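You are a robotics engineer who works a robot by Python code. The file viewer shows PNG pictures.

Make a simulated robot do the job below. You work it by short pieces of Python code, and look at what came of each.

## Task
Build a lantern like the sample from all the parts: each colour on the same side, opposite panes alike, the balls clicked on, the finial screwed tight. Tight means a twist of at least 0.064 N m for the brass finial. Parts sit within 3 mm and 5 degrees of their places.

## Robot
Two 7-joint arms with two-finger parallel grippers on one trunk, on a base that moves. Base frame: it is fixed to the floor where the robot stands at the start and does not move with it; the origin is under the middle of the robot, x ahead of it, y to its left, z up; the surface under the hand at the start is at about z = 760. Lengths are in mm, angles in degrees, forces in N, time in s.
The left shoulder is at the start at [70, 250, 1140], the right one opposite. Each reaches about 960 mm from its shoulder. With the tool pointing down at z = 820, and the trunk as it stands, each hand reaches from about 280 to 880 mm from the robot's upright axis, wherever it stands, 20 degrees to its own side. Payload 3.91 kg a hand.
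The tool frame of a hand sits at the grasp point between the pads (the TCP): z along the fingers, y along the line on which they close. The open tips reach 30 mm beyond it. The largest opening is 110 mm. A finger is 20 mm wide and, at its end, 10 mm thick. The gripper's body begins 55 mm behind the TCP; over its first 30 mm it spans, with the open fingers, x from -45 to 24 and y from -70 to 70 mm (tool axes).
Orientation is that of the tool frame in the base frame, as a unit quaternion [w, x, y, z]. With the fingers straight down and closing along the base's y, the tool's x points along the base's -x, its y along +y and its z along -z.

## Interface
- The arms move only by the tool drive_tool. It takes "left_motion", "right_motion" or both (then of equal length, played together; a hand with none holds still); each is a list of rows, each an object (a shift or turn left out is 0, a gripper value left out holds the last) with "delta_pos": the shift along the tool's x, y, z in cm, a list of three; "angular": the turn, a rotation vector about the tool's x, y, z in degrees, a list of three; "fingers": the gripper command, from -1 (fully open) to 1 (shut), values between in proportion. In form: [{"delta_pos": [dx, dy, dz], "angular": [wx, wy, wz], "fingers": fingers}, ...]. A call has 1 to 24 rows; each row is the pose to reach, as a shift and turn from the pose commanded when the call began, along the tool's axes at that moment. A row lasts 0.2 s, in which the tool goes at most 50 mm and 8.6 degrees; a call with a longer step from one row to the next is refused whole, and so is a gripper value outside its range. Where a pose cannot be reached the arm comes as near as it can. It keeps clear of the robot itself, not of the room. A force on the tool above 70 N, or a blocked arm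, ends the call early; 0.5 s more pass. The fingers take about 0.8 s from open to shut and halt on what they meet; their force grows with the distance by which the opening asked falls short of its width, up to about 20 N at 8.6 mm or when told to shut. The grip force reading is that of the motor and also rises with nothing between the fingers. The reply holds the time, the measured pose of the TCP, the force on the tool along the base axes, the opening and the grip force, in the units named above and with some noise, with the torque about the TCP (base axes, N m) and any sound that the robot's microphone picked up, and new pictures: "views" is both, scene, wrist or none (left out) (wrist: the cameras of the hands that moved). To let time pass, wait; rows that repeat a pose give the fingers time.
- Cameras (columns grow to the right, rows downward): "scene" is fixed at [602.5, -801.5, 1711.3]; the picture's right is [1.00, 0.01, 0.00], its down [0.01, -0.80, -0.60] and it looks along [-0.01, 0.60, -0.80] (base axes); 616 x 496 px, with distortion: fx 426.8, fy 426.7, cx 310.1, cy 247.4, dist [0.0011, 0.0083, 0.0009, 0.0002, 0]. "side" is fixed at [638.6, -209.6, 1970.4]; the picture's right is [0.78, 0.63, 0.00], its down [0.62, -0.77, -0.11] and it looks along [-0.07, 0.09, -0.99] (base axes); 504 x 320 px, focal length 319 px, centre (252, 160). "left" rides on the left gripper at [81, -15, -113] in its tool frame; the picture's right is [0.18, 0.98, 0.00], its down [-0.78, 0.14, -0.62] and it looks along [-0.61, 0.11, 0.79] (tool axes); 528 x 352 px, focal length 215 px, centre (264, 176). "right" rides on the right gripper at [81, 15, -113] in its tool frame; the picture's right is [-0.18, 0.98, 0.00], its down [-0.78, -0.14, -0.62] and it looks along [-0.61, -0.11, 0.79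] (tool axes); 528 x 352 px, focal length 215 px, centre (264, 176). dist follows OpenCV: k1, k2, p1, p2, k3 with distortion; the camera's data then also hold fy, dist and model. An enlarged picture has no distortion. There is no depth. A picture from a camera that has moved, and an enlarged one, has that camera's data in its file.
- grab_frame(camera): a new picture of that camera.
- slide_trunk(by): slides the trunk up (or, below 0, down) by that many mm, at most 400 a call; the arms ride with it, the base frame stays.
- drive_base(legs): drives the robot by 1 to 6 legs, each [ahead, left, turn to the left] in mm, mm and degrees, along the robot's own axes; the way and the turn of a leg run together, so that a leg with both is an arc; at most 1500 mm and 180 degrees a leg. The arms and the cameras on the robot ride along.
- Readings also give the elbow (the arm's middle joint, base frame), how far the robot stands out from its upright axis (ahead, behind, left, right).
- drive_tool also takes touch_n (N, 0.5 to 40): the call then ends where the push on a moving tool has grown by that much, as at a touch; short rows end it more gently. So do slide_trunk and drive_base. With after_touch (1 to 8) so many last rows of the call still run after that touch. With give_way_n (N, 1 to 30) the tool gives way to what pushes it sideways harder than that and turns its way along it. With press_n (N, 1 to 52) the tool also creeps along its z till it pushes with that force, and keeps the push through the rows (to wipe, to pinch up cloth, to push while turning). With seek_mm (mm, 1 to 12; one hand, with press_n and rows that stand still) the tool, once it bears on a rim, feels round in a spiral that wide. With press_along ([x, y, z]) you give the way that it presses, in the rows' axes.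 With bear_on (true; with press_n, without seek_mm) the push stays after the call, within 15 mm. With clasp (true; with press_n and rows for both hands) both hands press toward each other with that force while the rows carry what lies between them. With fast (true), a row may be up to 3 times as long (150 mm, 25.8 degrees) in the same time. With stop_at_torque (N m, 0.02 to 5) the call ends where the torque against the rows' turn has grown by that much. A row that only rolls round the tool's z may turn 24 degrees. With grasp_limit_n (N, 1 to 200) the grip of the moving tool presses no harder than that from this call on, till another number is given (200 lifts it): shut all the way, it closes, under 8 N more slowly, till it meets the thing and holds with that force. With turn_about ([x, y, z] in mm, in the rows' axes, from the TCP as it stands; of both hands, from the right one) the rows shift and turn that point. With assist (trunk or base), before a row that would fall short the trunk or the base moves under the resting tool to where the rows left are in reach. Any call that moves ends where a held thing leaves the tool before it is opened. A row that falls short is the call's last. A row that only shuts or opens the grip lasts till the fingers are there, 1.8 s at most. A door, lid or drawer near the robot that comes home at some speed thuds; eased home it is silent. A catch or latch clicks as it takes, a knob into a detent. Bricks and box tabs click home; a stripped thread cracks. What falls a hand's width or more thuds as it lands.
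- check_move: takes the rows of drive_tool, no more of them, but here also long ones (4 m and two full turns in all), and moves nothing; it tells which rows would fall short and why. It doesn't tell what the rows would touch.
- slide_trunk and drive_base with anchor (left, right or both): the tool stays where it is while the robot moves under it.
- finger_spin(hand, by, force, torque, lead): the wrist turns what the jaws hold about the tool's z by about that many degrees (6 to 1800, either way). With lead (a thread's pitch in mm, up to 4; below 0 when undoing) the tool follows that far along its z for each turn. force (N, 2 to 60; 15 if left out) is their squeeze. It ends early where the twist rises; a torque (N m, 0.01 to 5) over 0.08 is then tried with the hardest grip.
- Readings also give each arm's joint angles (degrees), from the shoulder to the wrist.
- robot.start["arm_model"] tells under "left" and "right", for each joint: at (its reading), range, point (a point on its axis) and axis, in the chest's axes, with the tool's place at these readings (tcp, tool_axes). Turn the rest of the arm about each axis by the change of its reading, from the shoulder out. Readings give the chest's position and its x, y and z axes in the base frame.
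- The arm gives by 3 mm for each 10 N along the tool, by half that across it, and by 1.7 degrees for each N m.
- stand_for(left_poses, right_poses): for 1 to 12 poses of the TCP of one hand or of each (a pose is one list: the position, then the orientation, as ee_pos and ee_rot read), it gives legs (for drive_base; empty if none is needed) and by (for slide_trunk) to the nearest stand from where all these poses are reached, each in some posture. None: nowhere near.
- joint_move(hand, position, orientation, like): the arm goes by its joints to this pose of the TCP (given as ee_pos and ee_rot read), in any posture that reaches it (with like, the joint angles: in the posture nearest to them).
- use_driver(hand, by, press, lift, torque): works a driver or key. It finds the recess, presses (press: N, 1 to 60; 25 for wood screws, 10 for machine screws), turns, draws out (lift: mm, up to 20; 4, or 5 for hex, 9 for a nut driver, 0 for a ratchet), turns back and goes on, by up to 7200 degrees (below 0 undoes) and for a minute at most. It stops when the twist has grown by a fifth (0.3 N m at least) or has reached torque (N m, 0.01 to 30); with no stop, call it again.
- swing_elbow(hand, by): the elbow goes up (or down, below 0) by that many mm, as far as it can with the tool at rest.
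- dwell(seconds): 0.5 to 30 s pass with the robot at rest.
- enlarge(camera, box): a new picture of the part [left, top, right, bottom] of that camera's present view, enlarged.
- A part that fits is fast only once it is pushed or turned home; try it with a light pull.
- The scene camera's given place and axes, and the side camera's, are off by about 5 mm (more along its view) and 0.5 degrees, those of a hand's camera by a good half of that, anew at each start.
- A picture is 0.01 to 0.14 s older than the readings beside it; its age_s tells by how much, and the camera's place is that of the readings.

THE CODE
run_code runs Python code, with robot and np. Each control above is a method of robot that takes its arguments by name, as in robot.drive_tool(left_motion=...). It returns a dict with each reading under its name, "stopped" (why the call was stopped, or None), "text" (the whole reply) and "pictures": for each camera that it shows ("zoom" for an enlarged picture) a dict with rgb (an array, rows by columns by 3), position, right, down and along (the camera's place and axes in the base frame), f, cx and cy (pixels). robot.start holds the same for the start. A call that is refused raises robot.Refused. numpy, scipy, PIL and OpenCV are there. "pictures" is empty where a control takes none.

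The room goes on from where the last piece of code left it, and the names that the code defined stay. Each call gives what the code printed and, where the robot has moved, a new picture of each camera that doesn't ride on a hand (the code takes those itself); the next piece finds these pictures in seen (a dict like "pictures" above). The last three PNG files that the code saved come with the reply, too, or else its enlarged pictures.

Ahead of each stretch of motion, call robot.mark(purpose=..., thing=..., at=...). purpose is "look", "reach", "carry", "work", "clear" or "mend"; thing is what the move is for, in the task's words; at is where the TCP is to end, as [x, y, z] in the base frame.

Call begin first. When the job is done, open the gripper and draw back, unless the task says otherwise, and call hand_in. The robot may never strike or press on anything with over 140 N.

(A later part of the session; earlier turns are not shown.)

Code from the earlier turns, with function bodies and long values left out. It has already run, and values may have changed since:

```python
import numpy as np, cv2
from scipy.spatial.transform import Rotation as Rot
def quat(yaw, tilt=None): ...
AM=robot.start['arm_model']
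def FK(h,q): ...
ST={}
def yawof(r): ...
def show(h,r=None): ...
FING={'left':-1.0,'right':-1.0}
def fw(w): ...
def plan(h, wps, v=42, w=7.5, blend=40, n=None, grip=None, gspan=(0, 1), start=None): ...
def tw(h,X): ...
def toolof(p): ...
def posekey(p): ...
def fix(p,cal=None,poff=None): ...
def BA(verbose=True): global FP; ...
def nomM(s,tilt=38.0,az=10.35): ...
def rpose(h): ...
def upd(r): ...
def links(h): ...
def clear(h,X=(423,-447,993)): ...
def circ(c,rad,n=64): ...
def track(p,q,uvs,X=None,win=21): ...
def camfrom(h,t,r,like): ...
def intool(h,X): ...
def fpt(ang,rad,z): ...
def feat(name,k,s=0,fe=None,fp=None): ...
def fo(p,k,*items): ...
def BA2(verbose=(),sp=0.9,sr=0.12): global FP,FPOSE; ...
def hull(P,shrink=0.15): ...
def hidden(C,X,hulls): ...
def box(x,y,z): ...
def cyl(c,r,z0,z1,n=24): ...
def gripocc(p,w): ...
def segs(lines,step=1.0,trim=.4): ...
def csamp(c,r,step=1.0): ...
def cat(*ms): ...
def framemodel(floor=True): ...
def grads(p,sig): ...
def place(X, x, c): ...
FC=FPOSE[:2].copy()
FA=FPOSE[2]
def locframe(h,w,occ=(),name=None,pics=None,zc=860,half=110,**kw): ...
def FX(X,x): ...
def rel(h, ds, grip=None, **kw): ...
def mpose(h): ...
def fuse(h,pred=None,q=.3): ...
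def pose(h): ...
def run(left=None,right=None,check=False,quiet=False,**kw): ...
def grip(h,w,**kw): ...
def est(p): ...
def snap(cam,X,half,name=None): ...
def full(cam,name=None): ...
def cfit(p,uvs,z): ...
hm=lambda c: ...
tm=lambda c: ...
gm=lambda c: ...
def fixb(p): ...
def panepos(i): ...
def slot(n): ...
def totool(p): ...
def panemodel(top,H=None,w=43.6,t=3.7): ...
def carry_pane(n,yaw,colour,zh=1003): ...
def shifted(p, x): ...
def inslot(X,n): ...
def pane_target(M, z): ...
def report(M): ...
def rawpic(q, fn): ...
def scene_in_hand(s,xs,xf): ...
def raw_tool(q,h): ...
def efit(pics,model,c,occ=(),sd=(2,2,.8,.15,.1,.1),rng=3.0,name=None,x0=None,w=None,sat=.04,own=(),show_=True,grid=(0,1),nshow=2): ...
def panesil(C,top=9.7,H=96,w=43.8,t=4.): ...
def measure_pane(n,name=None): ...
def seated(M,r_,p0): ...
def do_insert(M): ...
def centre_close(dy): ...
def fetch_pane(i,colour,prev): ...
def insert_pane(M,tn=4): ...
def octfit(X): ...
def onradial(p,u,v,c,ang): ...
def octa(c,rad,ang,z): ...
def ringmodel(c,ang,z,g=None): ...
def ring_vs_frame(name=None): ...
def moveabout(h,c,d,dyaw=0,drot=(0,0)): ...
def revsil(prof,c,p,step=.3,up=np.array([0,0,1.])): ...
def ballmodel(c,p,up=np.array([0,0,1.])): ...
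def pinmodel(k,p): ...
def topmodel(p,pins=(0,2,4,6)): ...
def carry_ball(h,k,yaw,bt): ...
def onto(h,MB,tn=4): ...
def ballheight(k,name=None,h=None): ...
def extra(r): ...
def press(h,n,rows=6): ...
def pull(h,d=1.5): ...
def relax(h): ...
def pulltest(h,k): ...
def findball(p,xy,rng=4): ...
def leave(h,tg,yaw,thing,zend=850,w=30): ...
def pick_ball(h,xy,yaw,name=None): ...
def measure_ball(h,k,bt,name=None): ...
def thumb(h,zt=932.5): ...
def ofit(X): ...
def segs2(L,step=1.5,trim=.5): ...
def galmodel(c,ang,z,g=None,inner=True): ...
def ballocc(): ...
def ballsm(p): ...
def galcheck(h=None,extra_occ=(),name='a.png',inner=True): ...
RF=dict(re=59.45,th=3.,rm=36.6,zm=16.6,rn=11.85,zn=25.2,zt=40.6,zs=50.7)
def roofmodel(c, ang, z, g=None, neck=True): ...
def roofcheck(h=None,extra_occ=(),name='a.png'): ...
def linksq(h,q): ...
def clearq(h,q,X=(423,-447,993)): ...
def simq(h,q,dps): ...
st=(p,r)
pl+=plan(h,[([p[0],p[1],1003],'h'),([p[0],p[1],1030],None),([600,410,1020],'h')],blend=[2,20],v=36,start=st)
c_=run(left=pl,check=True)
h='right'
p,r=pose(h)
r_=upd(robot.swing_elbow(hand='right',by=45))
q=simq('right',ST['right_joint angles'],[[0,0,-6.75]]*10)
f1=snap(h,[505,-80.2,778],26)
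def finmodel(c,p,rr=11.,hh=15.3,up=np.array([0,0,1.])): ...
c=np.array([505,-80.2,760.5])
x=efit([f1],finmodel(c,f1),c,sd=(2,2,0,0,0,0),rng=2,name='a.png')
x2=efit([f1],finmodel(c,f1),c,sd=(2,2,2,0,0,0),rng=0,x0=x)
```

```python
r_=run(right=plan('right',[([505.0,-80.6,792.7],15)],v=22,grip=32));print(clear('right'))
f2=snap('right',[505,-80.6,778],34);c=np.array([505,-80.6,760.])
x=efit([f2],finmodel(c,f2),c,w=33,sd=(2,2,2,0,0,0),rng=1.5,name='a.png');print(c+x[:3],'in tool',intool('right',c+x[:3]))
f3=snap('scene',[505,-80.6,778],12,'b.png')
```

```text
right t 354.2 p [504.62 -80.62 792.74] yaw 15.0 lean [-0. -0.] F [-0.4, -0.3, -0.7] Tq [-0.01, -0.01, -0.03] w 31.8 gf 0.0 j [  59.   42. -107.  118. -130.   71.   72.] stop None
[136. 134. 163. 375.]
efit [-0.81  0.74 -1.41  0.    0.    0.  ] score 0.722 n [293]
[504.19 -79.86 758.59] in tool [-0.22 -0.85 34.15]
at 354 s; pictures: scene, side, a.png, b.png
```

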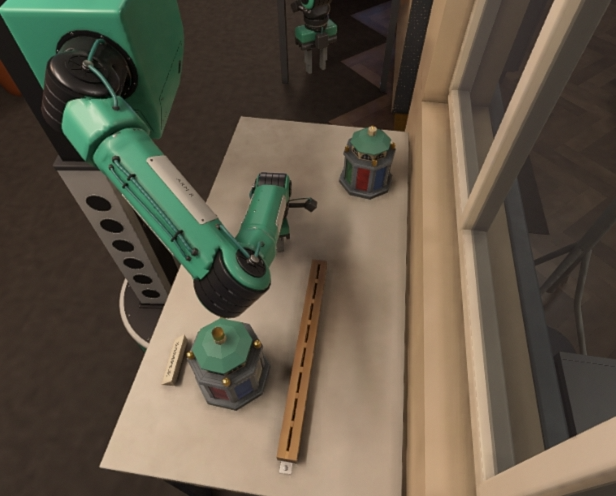

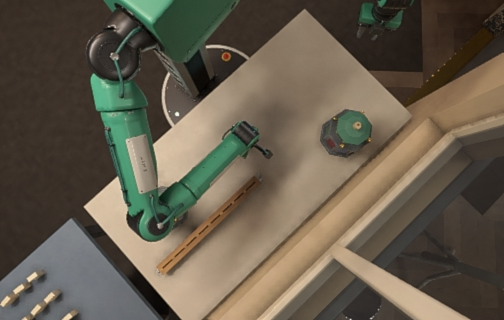

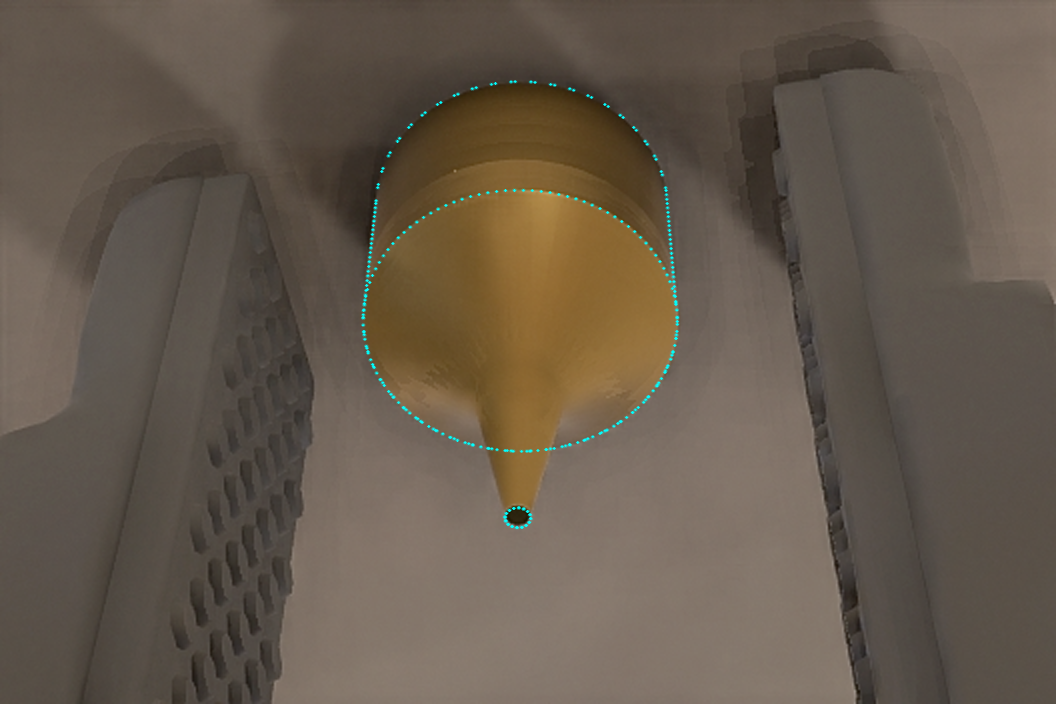

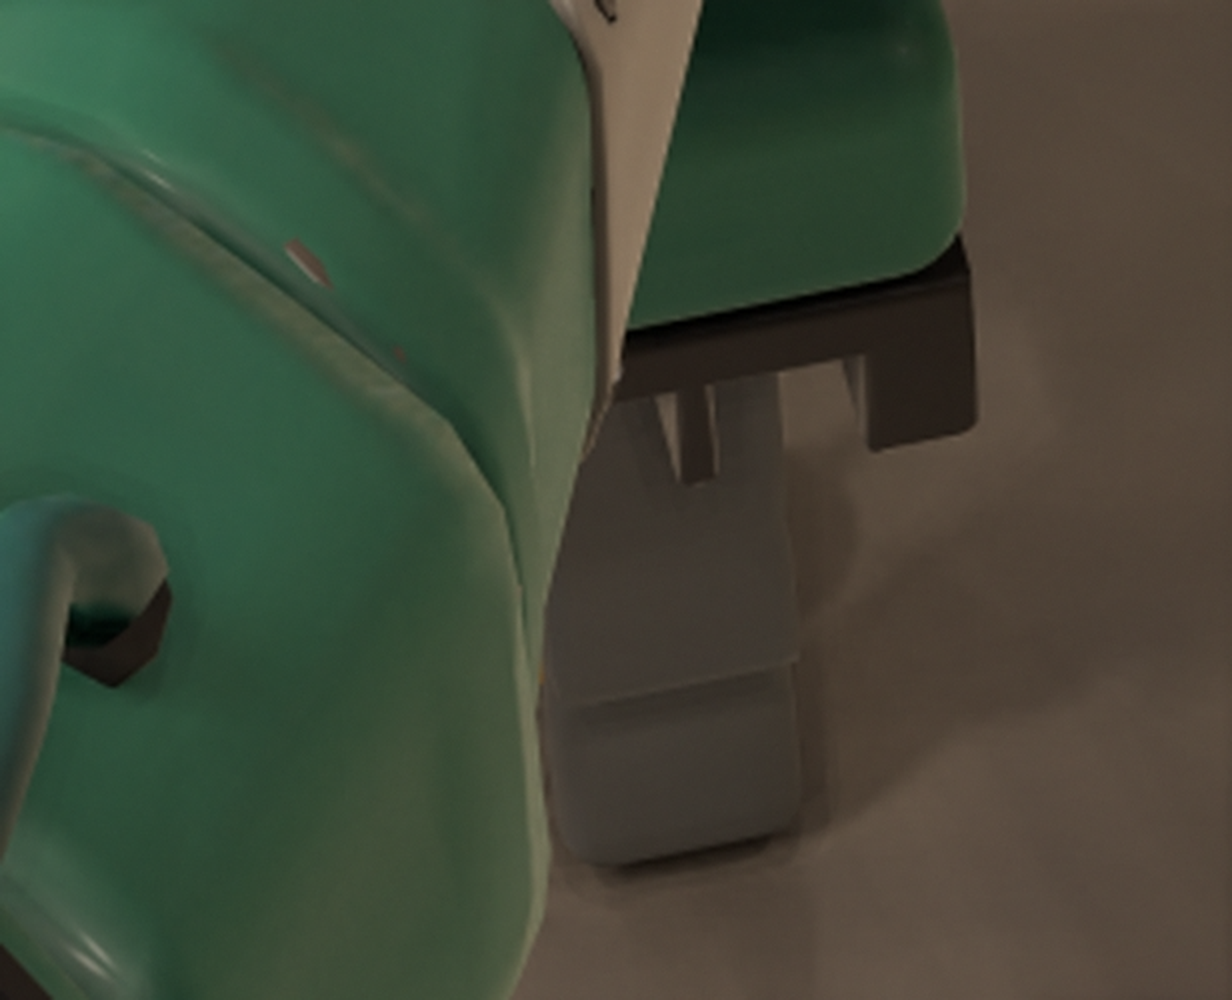

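```python
h='right';grip(h,0)
f2=snap(h,[505,-80.6,778],34);c=np.array([505,-80.6,760.])
x=efit([f2],finmodel(c,f2),c,w=ST['right_grip_width']+1,sd=(2,2,0,0,0,0),rng=1.5,name='c.png');ft=intool(h,c+x[:3]);print('in tool',ft)
p,r=pose(h);R1=quat(92);tg=np.array([FC[0]-1.0,FC[1]-.7,980.])-R1.apply(ft)
robot.mark(purpose='carry',thing='finial',at=[tg[0],tg[1],996])
pl=plan(h,[([p[0],p[1],830],'h'),([p[0],p[1],900],None),([640,55,1030],None),([tg[0],tg[1],1042],R1),(tg,R1)],blend=[3,60,70,18],v=38)
for q in pl: print(np.round(q[0]),round(yawof(q[1])),round(float(np.linalg.norm(q[0][:2]-FC))))
c_=run(right=pl,check=True)
if 'every row' in c_['text'] and abs(ST['right_grip_width']-21.5)<2:
    r_=run(right=pl)
    a=snap(h,[FC[0],FC[1]+10,930],110,'a.png');s2=snap('scene',[*FC,975],14,'b.png')
```

```text
right t 354.7 p [504.75 -80.58 792.92] yaw 15.0 lean [-0.03 -0.02] F [-0.4, -0.4, 1.5] Tq [0.03, -0.01, 0.02] w 21.4 gf 19.8 j [  59.   42. -107.  118. -130.   71.   72.] stop None
efit [0.58 0.16 0.   0.   0.   0.  ] score 0.681 n [235]
in tool [ 0.86  0.07 32.91]
[505. -81. 802.] 15 364
[505. -81. 830.] 15 364
[505. -81. 867.] 21 364
[514. -71. 901.] 28 351
[533. -52. 927.] 34 324
[555. -30. 948.] 40 293
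[577.  -8. 969.] 46 262
[599.  14. 990.] 53 231
[ 621.   36. 1009.] 59 199
[ 646.   61. 1023.] 65 165
[ 671.   86. 1032.] 71 129
[ 698.  112. 1036.] 78 92
[ 724.  138. 1038.] 84 54
[ 751.  164. 1041.] 90 17
[ 762.  175. 1022.] 92 2
[ 762.  175. 1013.] 92 2
16 rows: every row is in reach
right t 359.2 p [ 760.94  175.24 1013.02] yaw 92.1 lean [-0.1   0.09] F [0.7, -0.4, -1.1] Tq [0.0, 0.01, -0.03] w 21.4 gf 20.2 j [ 85.   2. -94.  70. -94.  84. -24.] stop None
at 359 s; pictures: scene, side, c.png, a.png, b.png
```

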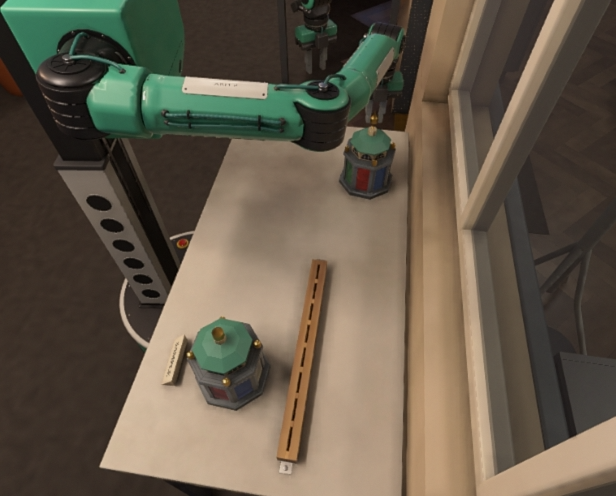

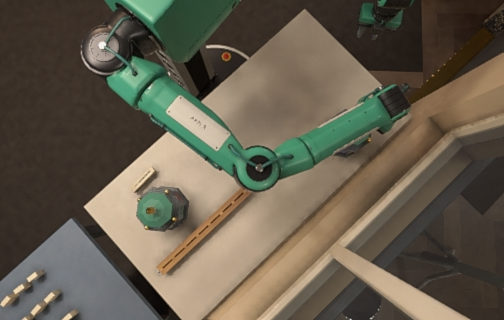

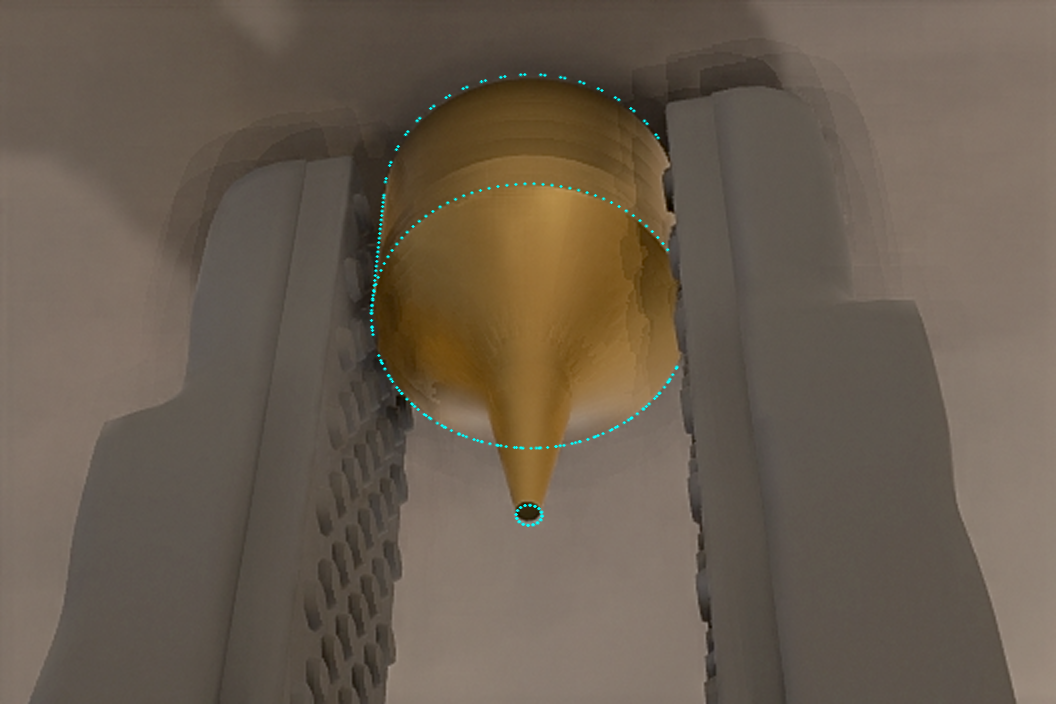

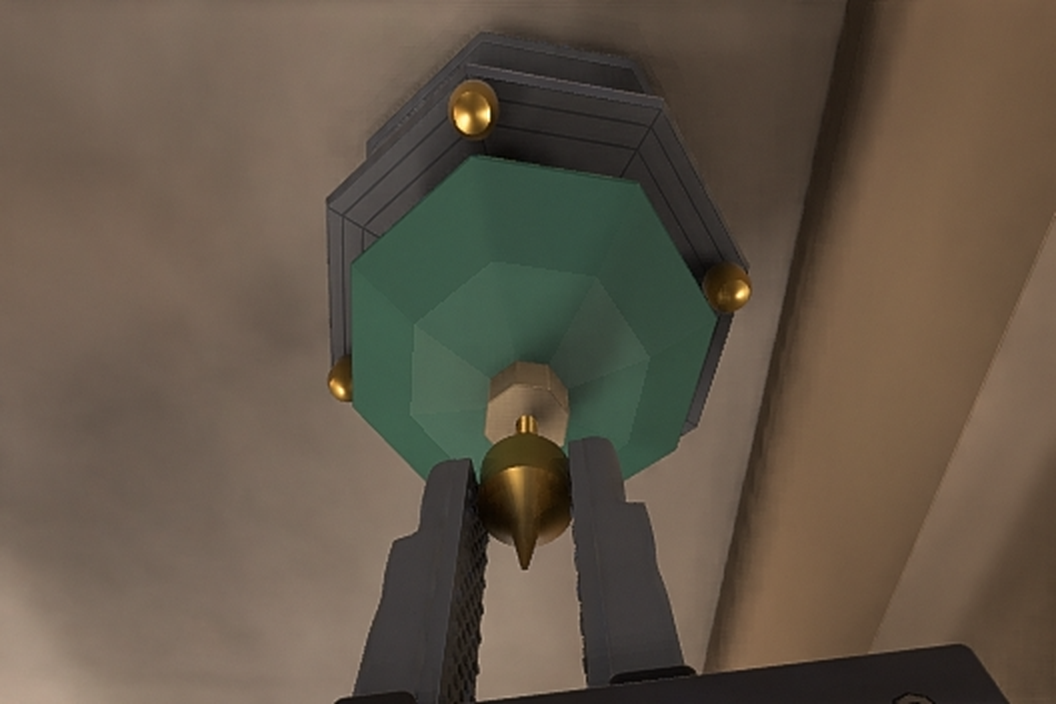

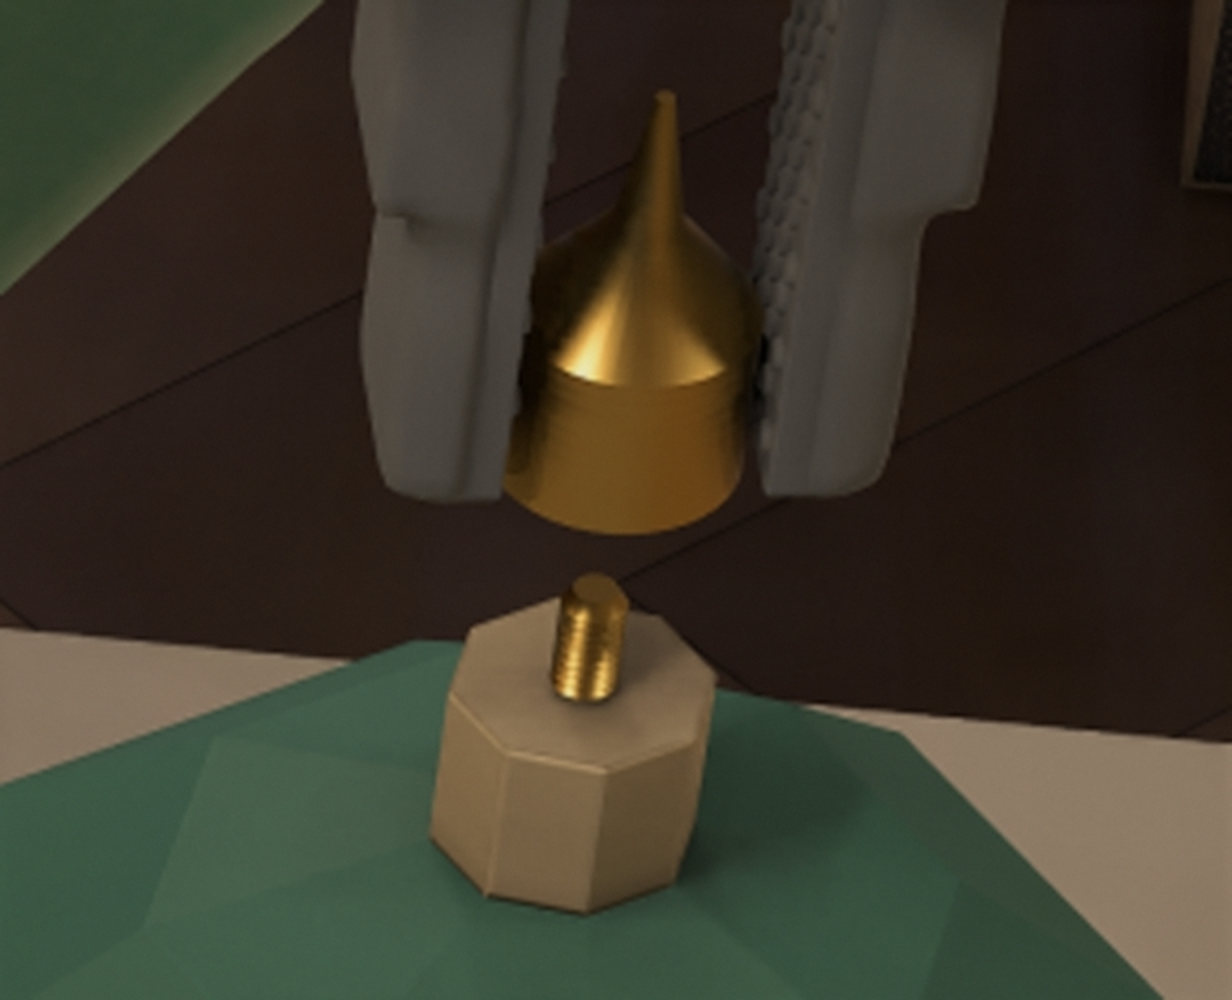

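```python
def neckmodel(c,ang,z,g=RF):
    L=[]
    for rad,dz in((g['rn'],g['zn']),(g['rn'],g['zt'])):
        P_=octa(c,rad,ang,z+dz);L+=list(zip(P_[:-1],P_[1:]))
    L+=list(zip(octa(c,g['rn'],ang,z+g['zn'])[:8],octa(c,g['rn'],ang,z+g['zt'])[:8]))
    return segs2(L,.5,.3)
def finm(c,p,rr=11.,hh=15.3):
    c=np.array(c,float);up=np.array([0,0,1.])
    X,Tn=csamp(c+hh*up,rr,.6);v=fix(p)['position']-c;keep=((X-c)[:,:2]@v[:2])>-2
    return cat(revsil([(rr,0),(rr,hh)],c,p,up=up),(X[keep],Tn[keep]),csamp(c+36.6*up,.8,.3),csamp(c+36.6*up,.8,.3))
def finocc(c): return [hull(np.vstack([cyl(c,11.6,c[2]-.5,c[2]+16),[c+[0,0,30]]]),0),hull(cyl(c,3.5,c[2]+15,c[2]+38),0)]
def measure_fin(h,cb,name='b.png',name2='a.png'):
    w=ST[h+'_grip_width'];c0=np.array([*FC,955.7])
    a=snap(h,[FC[0],FC[1]+5,930],90);b=snap(h,(cb+c0)/2+[0,0,6],38);s2=snap('scene',(cb+c0)/2+[0,0,4],14);s=snap('scene',[*FC,925],30)
    Mr,Hr=roofmodel(FC,FA,915.1);Mn=neckmodel(FC,FA,915.1);fo_=finocc(cb)+[hull(cyl(c0,3.4,955,967),0)];go=gripocc(a,w+1)
    xa=efit([a],Mr,c0,own=Hr,occ=fo_+ballocc(),w=w+1,sd=(2,2,1,2,.1,.1),rng=2.4)
    xb=efit([b],Mn,c0,own=Hr,occ=fo_,w=w+1,sd=(.5,.5,0,0,0,0),rng=.9,x0=xa)
    xs=efit([s],Mr,c0,own=Hr,occ=fo_+go+ballocc(),sd=(2,2,0,2,0,0),rng=2.1)
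    xs2=efit([s2],Mn,c0,own=Hr,occ=fo_+go,sd=(.5,.5,0,0,0,0),rng=.6,x0=xs)
    if name2: efit([b],Mn,c0,own=Hr,occ=fo_,w=w+1,sd=(.01,.01,0,0,0,0),rng=0,x0=xb,name=name2,show_=False)
    sh=rawpic(fix(s2),(Rot.identity(),xb[:3]-xs2[:3]))
    x1=efit([b],finm(cb,b),cb,w=w+1,sd=(1,1,1,0,.3,.3),rng=1.5,show_=False)
    mb=finm(cb,sh);vis=~hidden(sh['position'],mb[0],go);M=[finm(cb,b),(np.tile(mb[0][vis],(2,1)),np.tile(mb[1][vis],(2,1)))]
    ray_=b['position']-cb;ray_/=np.linalg.norm(ray_);res=[];top=c0+xb[:3]
    for s_ in(-2.1,-1.4,-.7,0,.7,1.4,2.1):
        x0=x1.copy();x0[:3]+=ray_*s_
        x=efit([b,sh],M,cb,w=w+1,sd=(1,1,1.5,0,.7,.7),rng=0,x0=x0,show_=False);res.append((efit.score,x));print('  start',s_,'%.3f'%efit.score,cb+x[:3]-top,x[4:])
    x=max(res,key=lambda a:a[0])[1]
    x=efit([b,sh],M,cb,w=w+1,sd=(1,1,1.5,0,.7,.7),rng=0,x0=x,name=name)
    print('finial bottom - neck top',cb+x[:3]-top,'in tool',intool(h,cb+x[:3]),'neck top',top,'in tool',intool(h,top))
    return dict(d=cb+x[:3]-top,c=cb+x[:3],top=top,xs=xs,xs2=xs2,x=x)
MF=measure_fin('right',tw('right',ft))
```

```text
efit [-1.5  -0.25 -0.34 -0.05 -0.    0.  ] score 0.736 n [579]
efit [-1.52 -0.25 -0.34 -0.05 -0.    0.  ] score 0.706 n [318]
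efit [-0.94 -0.41  0.    0.11  0.    0.  ] score 0.659 n [723]
efit [-1.21 -1.01  0.    0.11  0.    0.  ] score 0.669 n [360]
  start -2.1 0.530 [-0.5  -2.29 21.95] [0.15 0.31]
  start -1.4 0.534 [-0.51 -2.03 22.52] [-0.24  0.56]
  start -0.7 0.719 [-0.09 -0.6  24.47] [ 0.17 -0.06]
  start 0 0.719 [-0.09 -0.6  24.47] [ 0.17 -0.06]
  start 0.7 0.719 [-0.09 -0.6  24.47] [ 0.17 -0.06]
  start 1.4 0.719 [-0.09 -0.6  24.47] [ 0.17 -0.06]
  start 2.1 0.719 [-0.09 -0.59 24.48] [ 0.21 -0.07]
efit [ 0.06 -0.1  -0.27  0.    0.23 -0.07] score 0.719 n [185, 318]
finial bottom - neck top [-0.09 -0.59 24.48] in tool [ 0.76  0.12 33.19] neck top [761.06 176.64 955.36] in tool [ 1.3   0.27 57.67]
at 359 s; pictures: a.png, b.png
```

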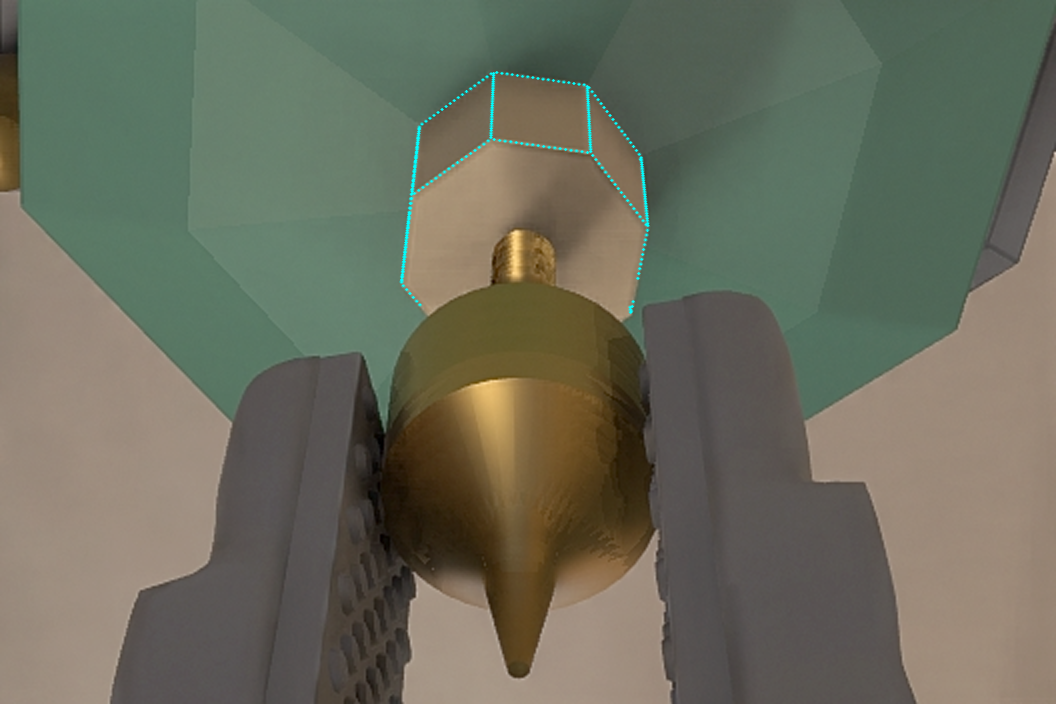

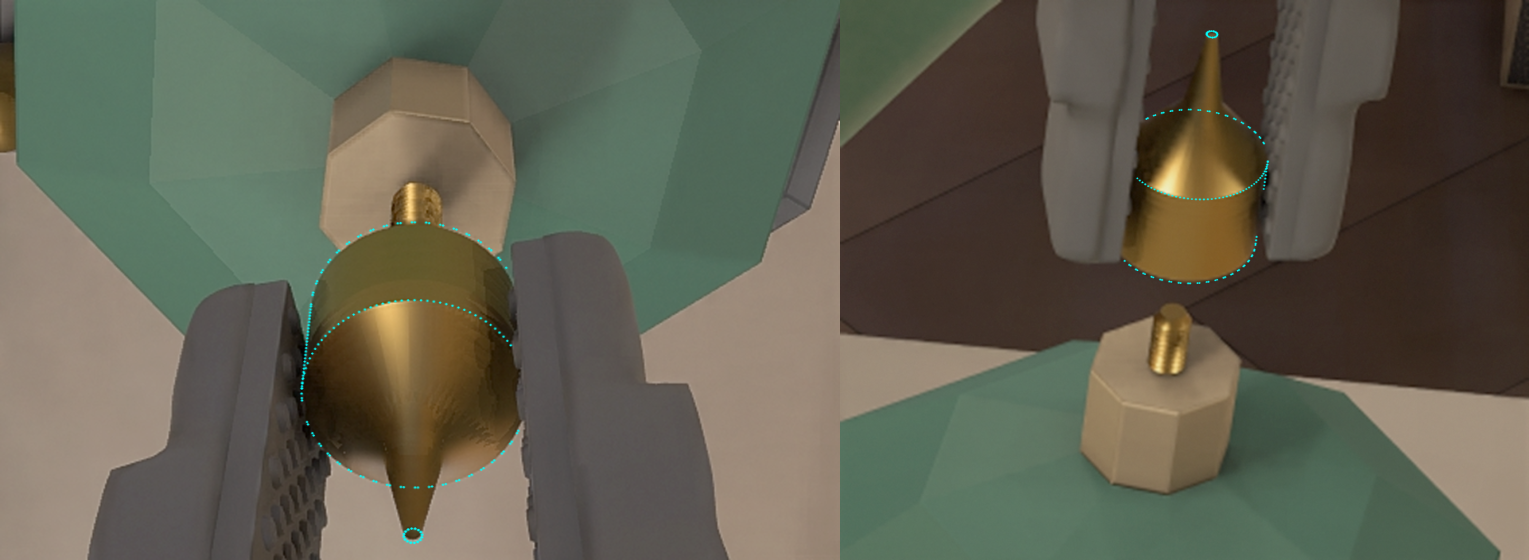

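```python
h='right';d=MF['d'];p0,r=pose(h);pa=p0-[d[0],d[1],3.5]
robot.mark(purpose='carry',thing='finial',at=[pa[0],pa[1],p0[2]-18])
rows=[(pa,r,1.0)]+[(pa-[0,0,z],r,1.0) for z in(4,8,10.5,12.5,14.5,16.5,18.5,20.5,22)]
r_=run(right=rows,touch_n=3);print('travel',pose(h)[0]-p0)
MF2=measure_fin(h,tw(h,[.76,.12,33.2]),name2=None)
```

```text
right t 361.0 p [762.8  175.5  998.75] yaw 92.1 lean [-0.25  0.13] F [-0.4, 0.3, 0.1] Tq [-0.02, 0.01, 0.0] w 21.4 gf 19.8 j [ 84.   2. -94.  69. -94.  83. -24.] stop stopped in row 6 (right hand): the force on the tool changed by as much as was asked; the commanded pose now lies on the row's line, as far along as the tool got
["stopped in row 6 (right hand): the force on the tool changed by as much as was asked; the commanded pose now lies on the row's line, as far along as the tool got"]
travel [  1.86   0.26 -14.28]
efit [-0.69 -0.04  0.45 -0.05  0.01  0.02] score 0.736 n [555]
efit [-0.68 -0.14  0.45 -0.05  0.01  0.02] score 0.739 n [283]
efit [-0.82 -0.67  0.    0.1   0.    0.  ] score 0.656 n [692]
efit [-0.98 -0.65  0.    0.1   0.    0.  ] score 0.695 n [313]
  start -2.1 0.537 [ 0.42 -2.38  6.32] [0.35 0.21]
  start -1.4 0.537 [ 0.38 -2.12  6.91] [-0.07  0.74]
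  start -0.7 0.719 [ 0.85 -0.8   8.91] [ 0.21 -0.11]
  start 0 0.719 [ 0.85 -0.8   8.91] [ 0.21 -0.11]
  start 0.7 0.719 [ 0.85 -0.8   8.91] [ 0.22 -0.11]
  start 1.4 0.719 [ 0.84 -0.8   8.91] [ 0.22 -0.1 ]
  start 2.1 0.719 [ 0.84 -0.8   8.91] [ 0.22 -0.1 ]
efit [-0.   -0.38 -0.49  0.    0.24 -0.11] score 0.719 n [183, 300]
finial bottom - neck top [ 0.85 -0.79  8.91] in tool [ 0.38  0.11 33.69] neck top [761.9  176.75 956.15] in tool [ 1.18 -0.67 42.6 ]
at 361 s; pictures: scene, side, b.png
```

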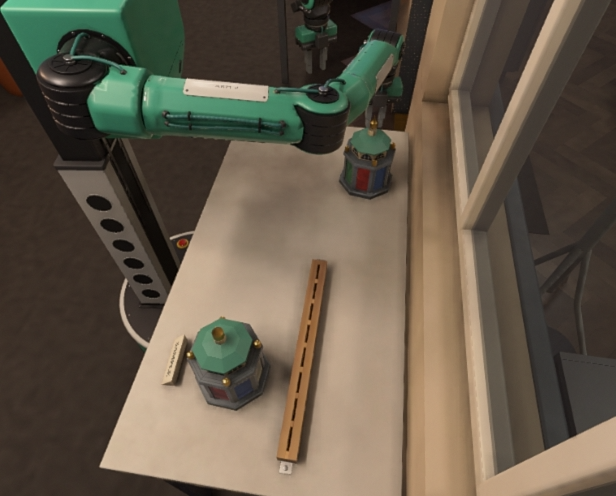

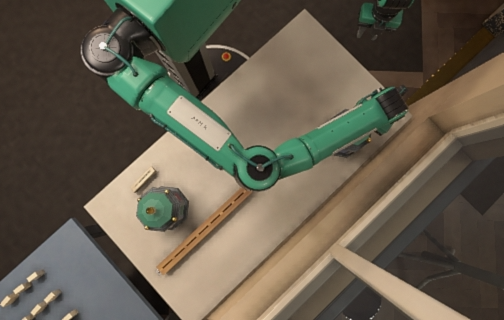

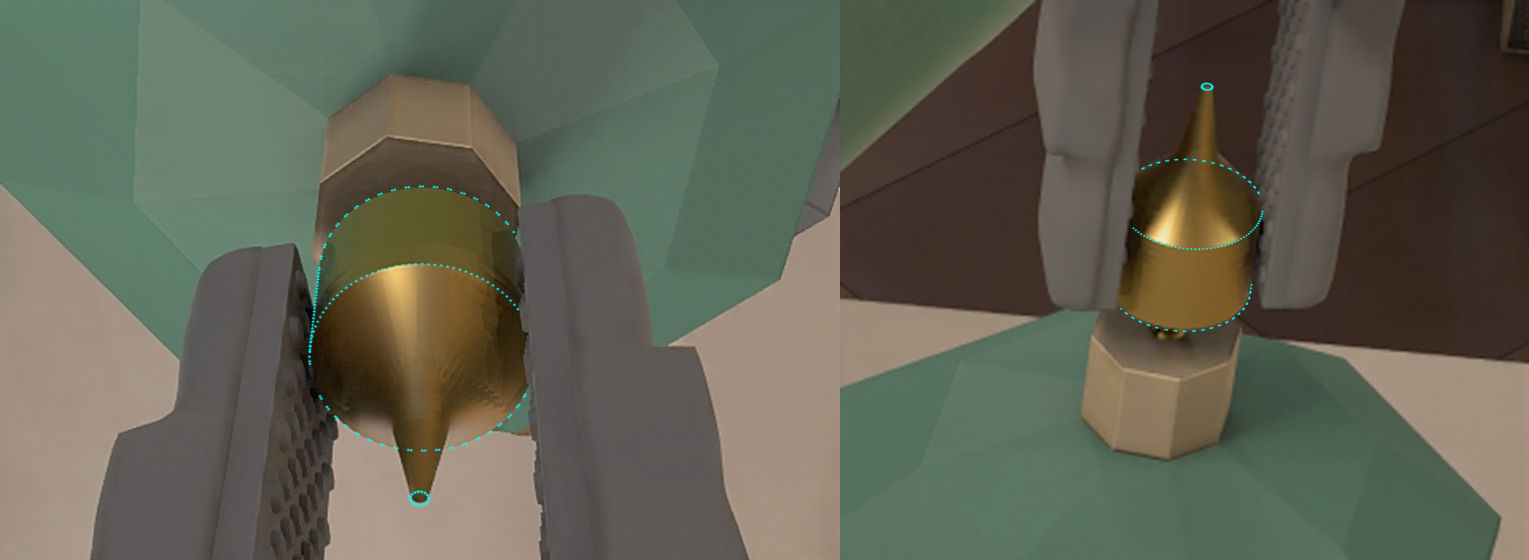

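```python
d=MF2['d'];p0,r=pose(h);pa=p0-[d[0],d[1],0]
robot.mark(purpose='carry',thing='finial',at=[pa[0],pa[1],p0[2]-3])
rows=[(pa,r,1.0)]*2+[(pa-[0,0,z],r,1.0) for z in(1,2,3,4,5,6,7,8,9)]
r_=run(right=rows,touch_n=3);print('travel',pose(h)[0]-p0)
MF3=measure_fin(h,tw(h,[.6,.12,33.4]),name2=None)
```

```text
right t 363.5 p [761.6  175.49 993.85] yaw 92.2 lean [-0.25  0.13] F [-0.8, -0.9, 0.6] Tq [-0.08, -0.02, -0.02] w 21.4 gf 19.7 j [ 83.   2. -95.  69. -95.  83. -24.] stop stopped in row 10 (right hand): the force on the tool changed by as much as was asked; the commanded pose now lies on the row's line, as far along as the tool got
["stopped in row 10 (right hand): the force on the tool changed by as much as was asked; the commanded pose now lies on the row's line, as far along as the tool got"]
travel [-1.2  -0.02 -4.9 ]
efit [-1.14 -0.74  0.66  0.13  0.01  0.03] score 0.731 n [537]
efit [-1.14 -0.85  0.66  0.13  0.01  0.03] score 0.747 n [234]
efit [-1.1  -0.64  0.    0.11  0.    0.  ] score 0.667 n [669]
efit [-1.24 -0.58  0.    0.11  0.    0.  ] score 0.726 n [292]
  start -2.1 0.595 [-0.33 -1.74  1.21] [0.11 0.46]
  start -1.4 0.591 [-0.2  -1.25  2.03] [-0.    0.42]
  start -0.7 0.742 [ 0.06 -0.14  3.75] [0.04 0.  ]
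  start 0 0.741 [ 0.05 -0.14  3.75] [0.04 0.02]
  start 0.7 0.741 [ 0.05 -0.14  3.75] [0.04 0.02]
  start 1.4 0.741 [ 0.05 -0.14  3.75] [0.04 0.01]
  start 2.1 0.741 [ 0.05 -0.14  3.75] [0.04 0.01]
efit [-0.07 -0.26 -0.34  0.    0.06  0.  ] score 0.742 n [183, 304]
finial bottom - neck top [ 0.05 -0.14  3.75] in tool [ 0.34  0.04 33.74] neck top [761.43 176.04 956.36] in tool [ 0.47  0.02 37.49]
at 363 s; pictures: scene, side, b.png
```

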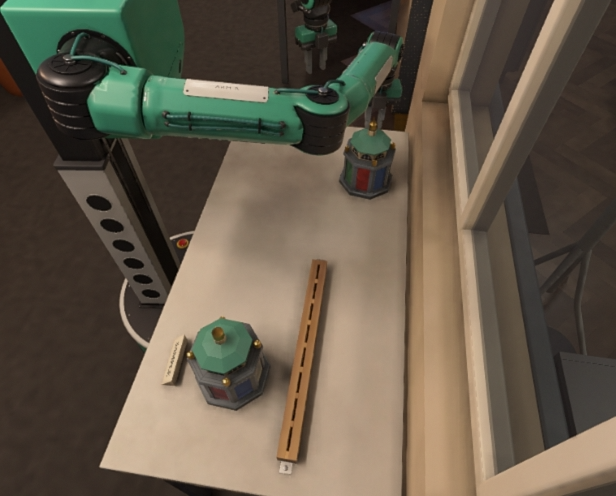

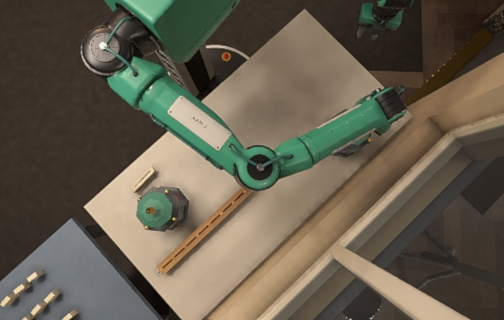

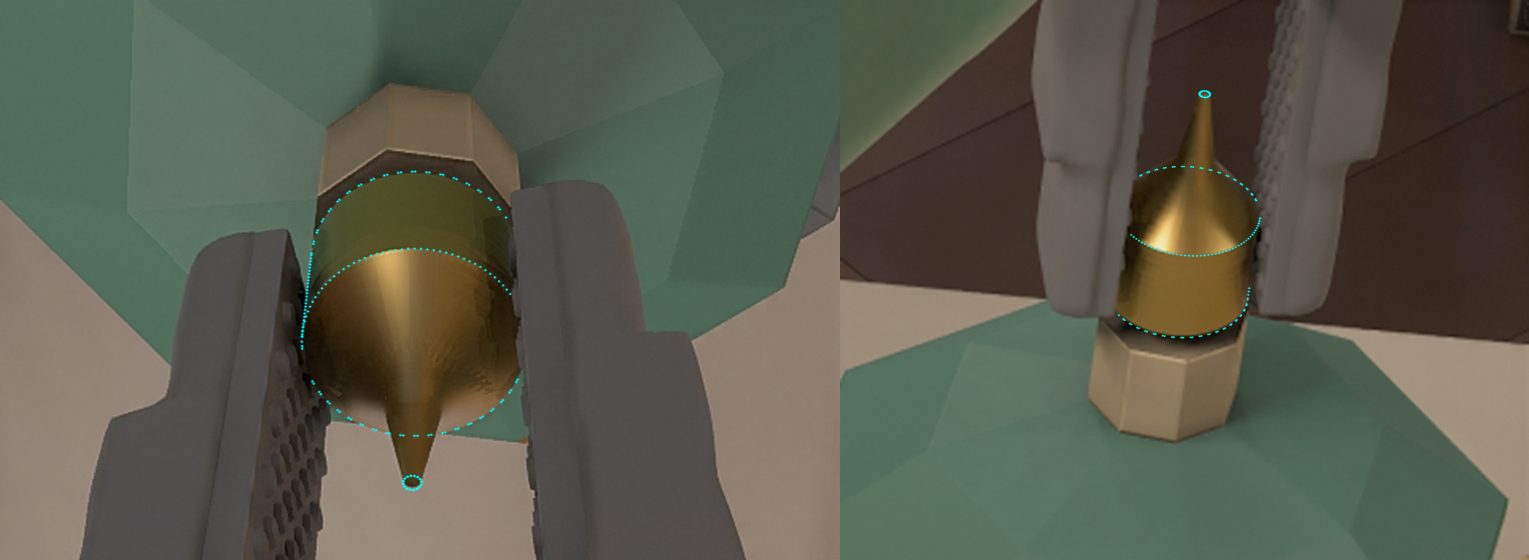

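```python
p0,r0=pose(h)
robot.mark(purpose='work',thing='finial',at=[p0[0],p0[1],p0[2]-3.8])
r_=upd(robot.finger_spin(hand='right',by=720,force=15,torque=0.08,lead=1.0));fuse(h);show(h);print(r_['text'])
FING[h]=fw(ST['right_grip_width'])
s2=snap('scene',[*FC,965],14,'a.png')
```

```text
right t 398.2 p [762.51 176.76 990.2 ] yaw 271.6 lean [ 0.08 -0.27] F [0.8, 0.6, -0.8] Tq [-0.05, 0.01, -0.02] w 33.2 gf 0.1 j [  80.    1.  -90.   69. -100.   86.  156.] stop None
t: 398.2
left_ee_pos: [601.6, 412.4, 1020.6]
left_ee_rot: [0.002, 0.512, 0.859, -0.001]
left_force: [-0.7, 0.3, 0.3]
left_mean force: [0.01, 0.06, 0.17]
left_wrist_torque: [-0.01, -0.03, 0.04]
left_grip_width: 35.5
left_gripper_force: 0.0
left_joint angles: [72.1, 68.4, -80.9, 122.4, 80.1, -87.0, -7.9]
left_elbow: [360.4, 695.7, 1233.9]
right_ee_pos: [762.4, 176.7, 990.4]
right_ee_rot: [0.001, 0.717, -0.697, 0.002]
right_force: [0.8, 0.6, -0.8]
right_mean force: [0.04, -0.11, -0.1]
right_wrist_torque: [-0.05, 0.01, -0.02]
right_grip_width: 33.2
right_gripper_force: 0.1
right_joint angles: [80.0, 1.4, -90.3, 68.6, -99.5, 85.8, 156.1]
right_elbow: [599.5, -158.9, 1215.8]
trunk travel left (down, up): [-718.0, 222.0]
robot x, y, heading: [135.7, 78.9, 0.2]
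stands out: [685.0, 290.0, 692.0, 311.0]
chest position: [139.7, 82.7, 1282.1]
chest axes: [[1.0, 0.0015, -0.0039], [-0.0015, 1.0, -0.0018], [0.0039, 0.0018, 1.0]]
fingers rolled: 720.0
strokes: 5
at 398 s; pictures: scene, side, a.png
```

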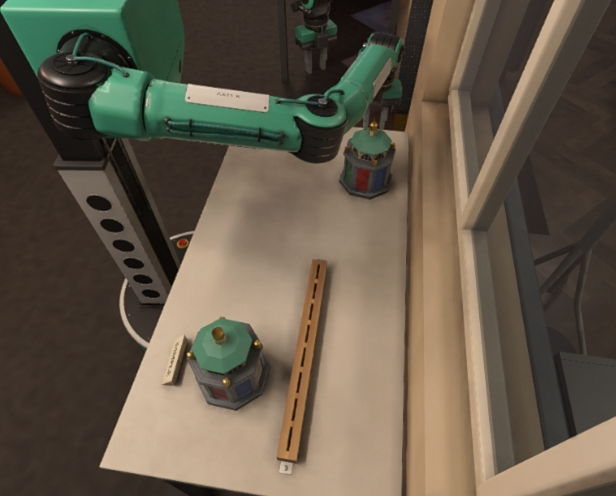

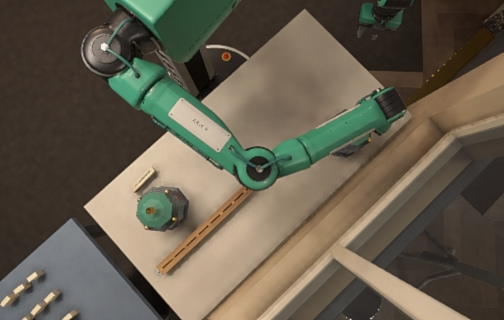

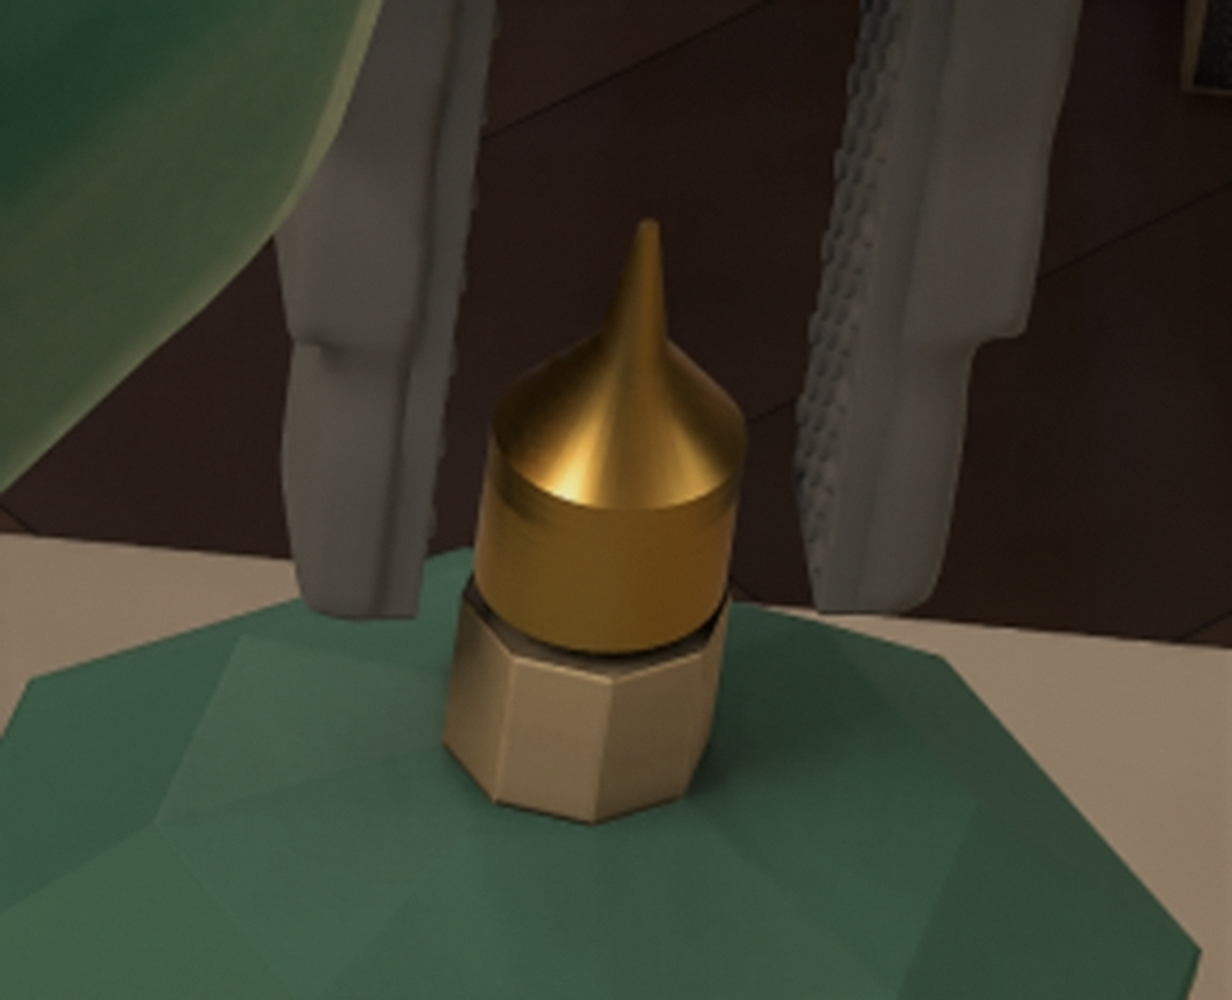

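```python
def fingap(h=None,name='a.png'):
    c0=np.array([*FC,955.7]);s2=snap('scene',c0+[0,0,8],14);Mr,Hr=roofmodel(FC,FA,915.1);Mn=neckmodel(FC,FA,915.1)
    go=gripocc(est(dict(robot.start['pictures'][h],cam=h)),ST[h+'_grip_width']+1) if h else []
    xs2=max((( lambda x:(efit.score,x))(efit([s2],Mn,c0,own=Hr,occ=finocc(c0+[0,0,.6])+go,sd=(2,2,0,3,0,0),rng=1.8,x0=[-1,-.6,0,a0,0,0],show_=False)) for a0 in(0,-3,-6)),key=lambda a:a[0])[1]
    c=c0+xs2[:3];best=None
    for z0 in(0,1,2,3):
        x=efit([s2],finm(c,s2),c,occ=go,sd=(.3,0,1,0,0,.5),rng=0,x0=[0,0,z0,0,0,0],show_=False)
        if best is None or efit.score>best[0]: best=(efit.score,x)
    efit([s2],finm(c,s2),c,occ=go,sd=(.3,0,1,0,0,.5),rng=0,x0=best[1],show_=False,name=name);print('neck',xs2,'finial vs neck',best[1],'score %.2f'%best[0]);return best[1][2]
g=fingap('right')
xs,x=roofcheck('right',finocc(np.array([*FC,955.7])),'b.png')
b=snap('right',[*FC,970],38);cb=np.array([761.8,176.3,957.5]);x=efit([b],finm(cb,b),cb,w=34,sd=(2,2,1,0,.2,.2),rng=2,name='c.png');print('finial in tool',intool('right',cb+x[:3]))
```

```text
neck [ 0.07 -0.96  0.   -3.24  0.    0.  ] finial vs neck [-0.01  0.    1.78  0.    0.    0.16] score 0.75
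efit [-0.46 -0.8   0.   -0.11  0.    0.  ] score 0.603 n [975]
efit [ 0.51  0.   -0.14 -2.41 -0.2   0.17] score 0.682 n [640]
roof vs nominal [ 0.51  0.   -0.14 -2.41 -0.2   0.17]
efit [ 0.55  1.03 -0.68  0.    0.18 -0.02] score 0.787 n [236]
finial in tool [-0.73  0.19 33.38]
at 398 s; pictures: a.png, b.png, c.png
```

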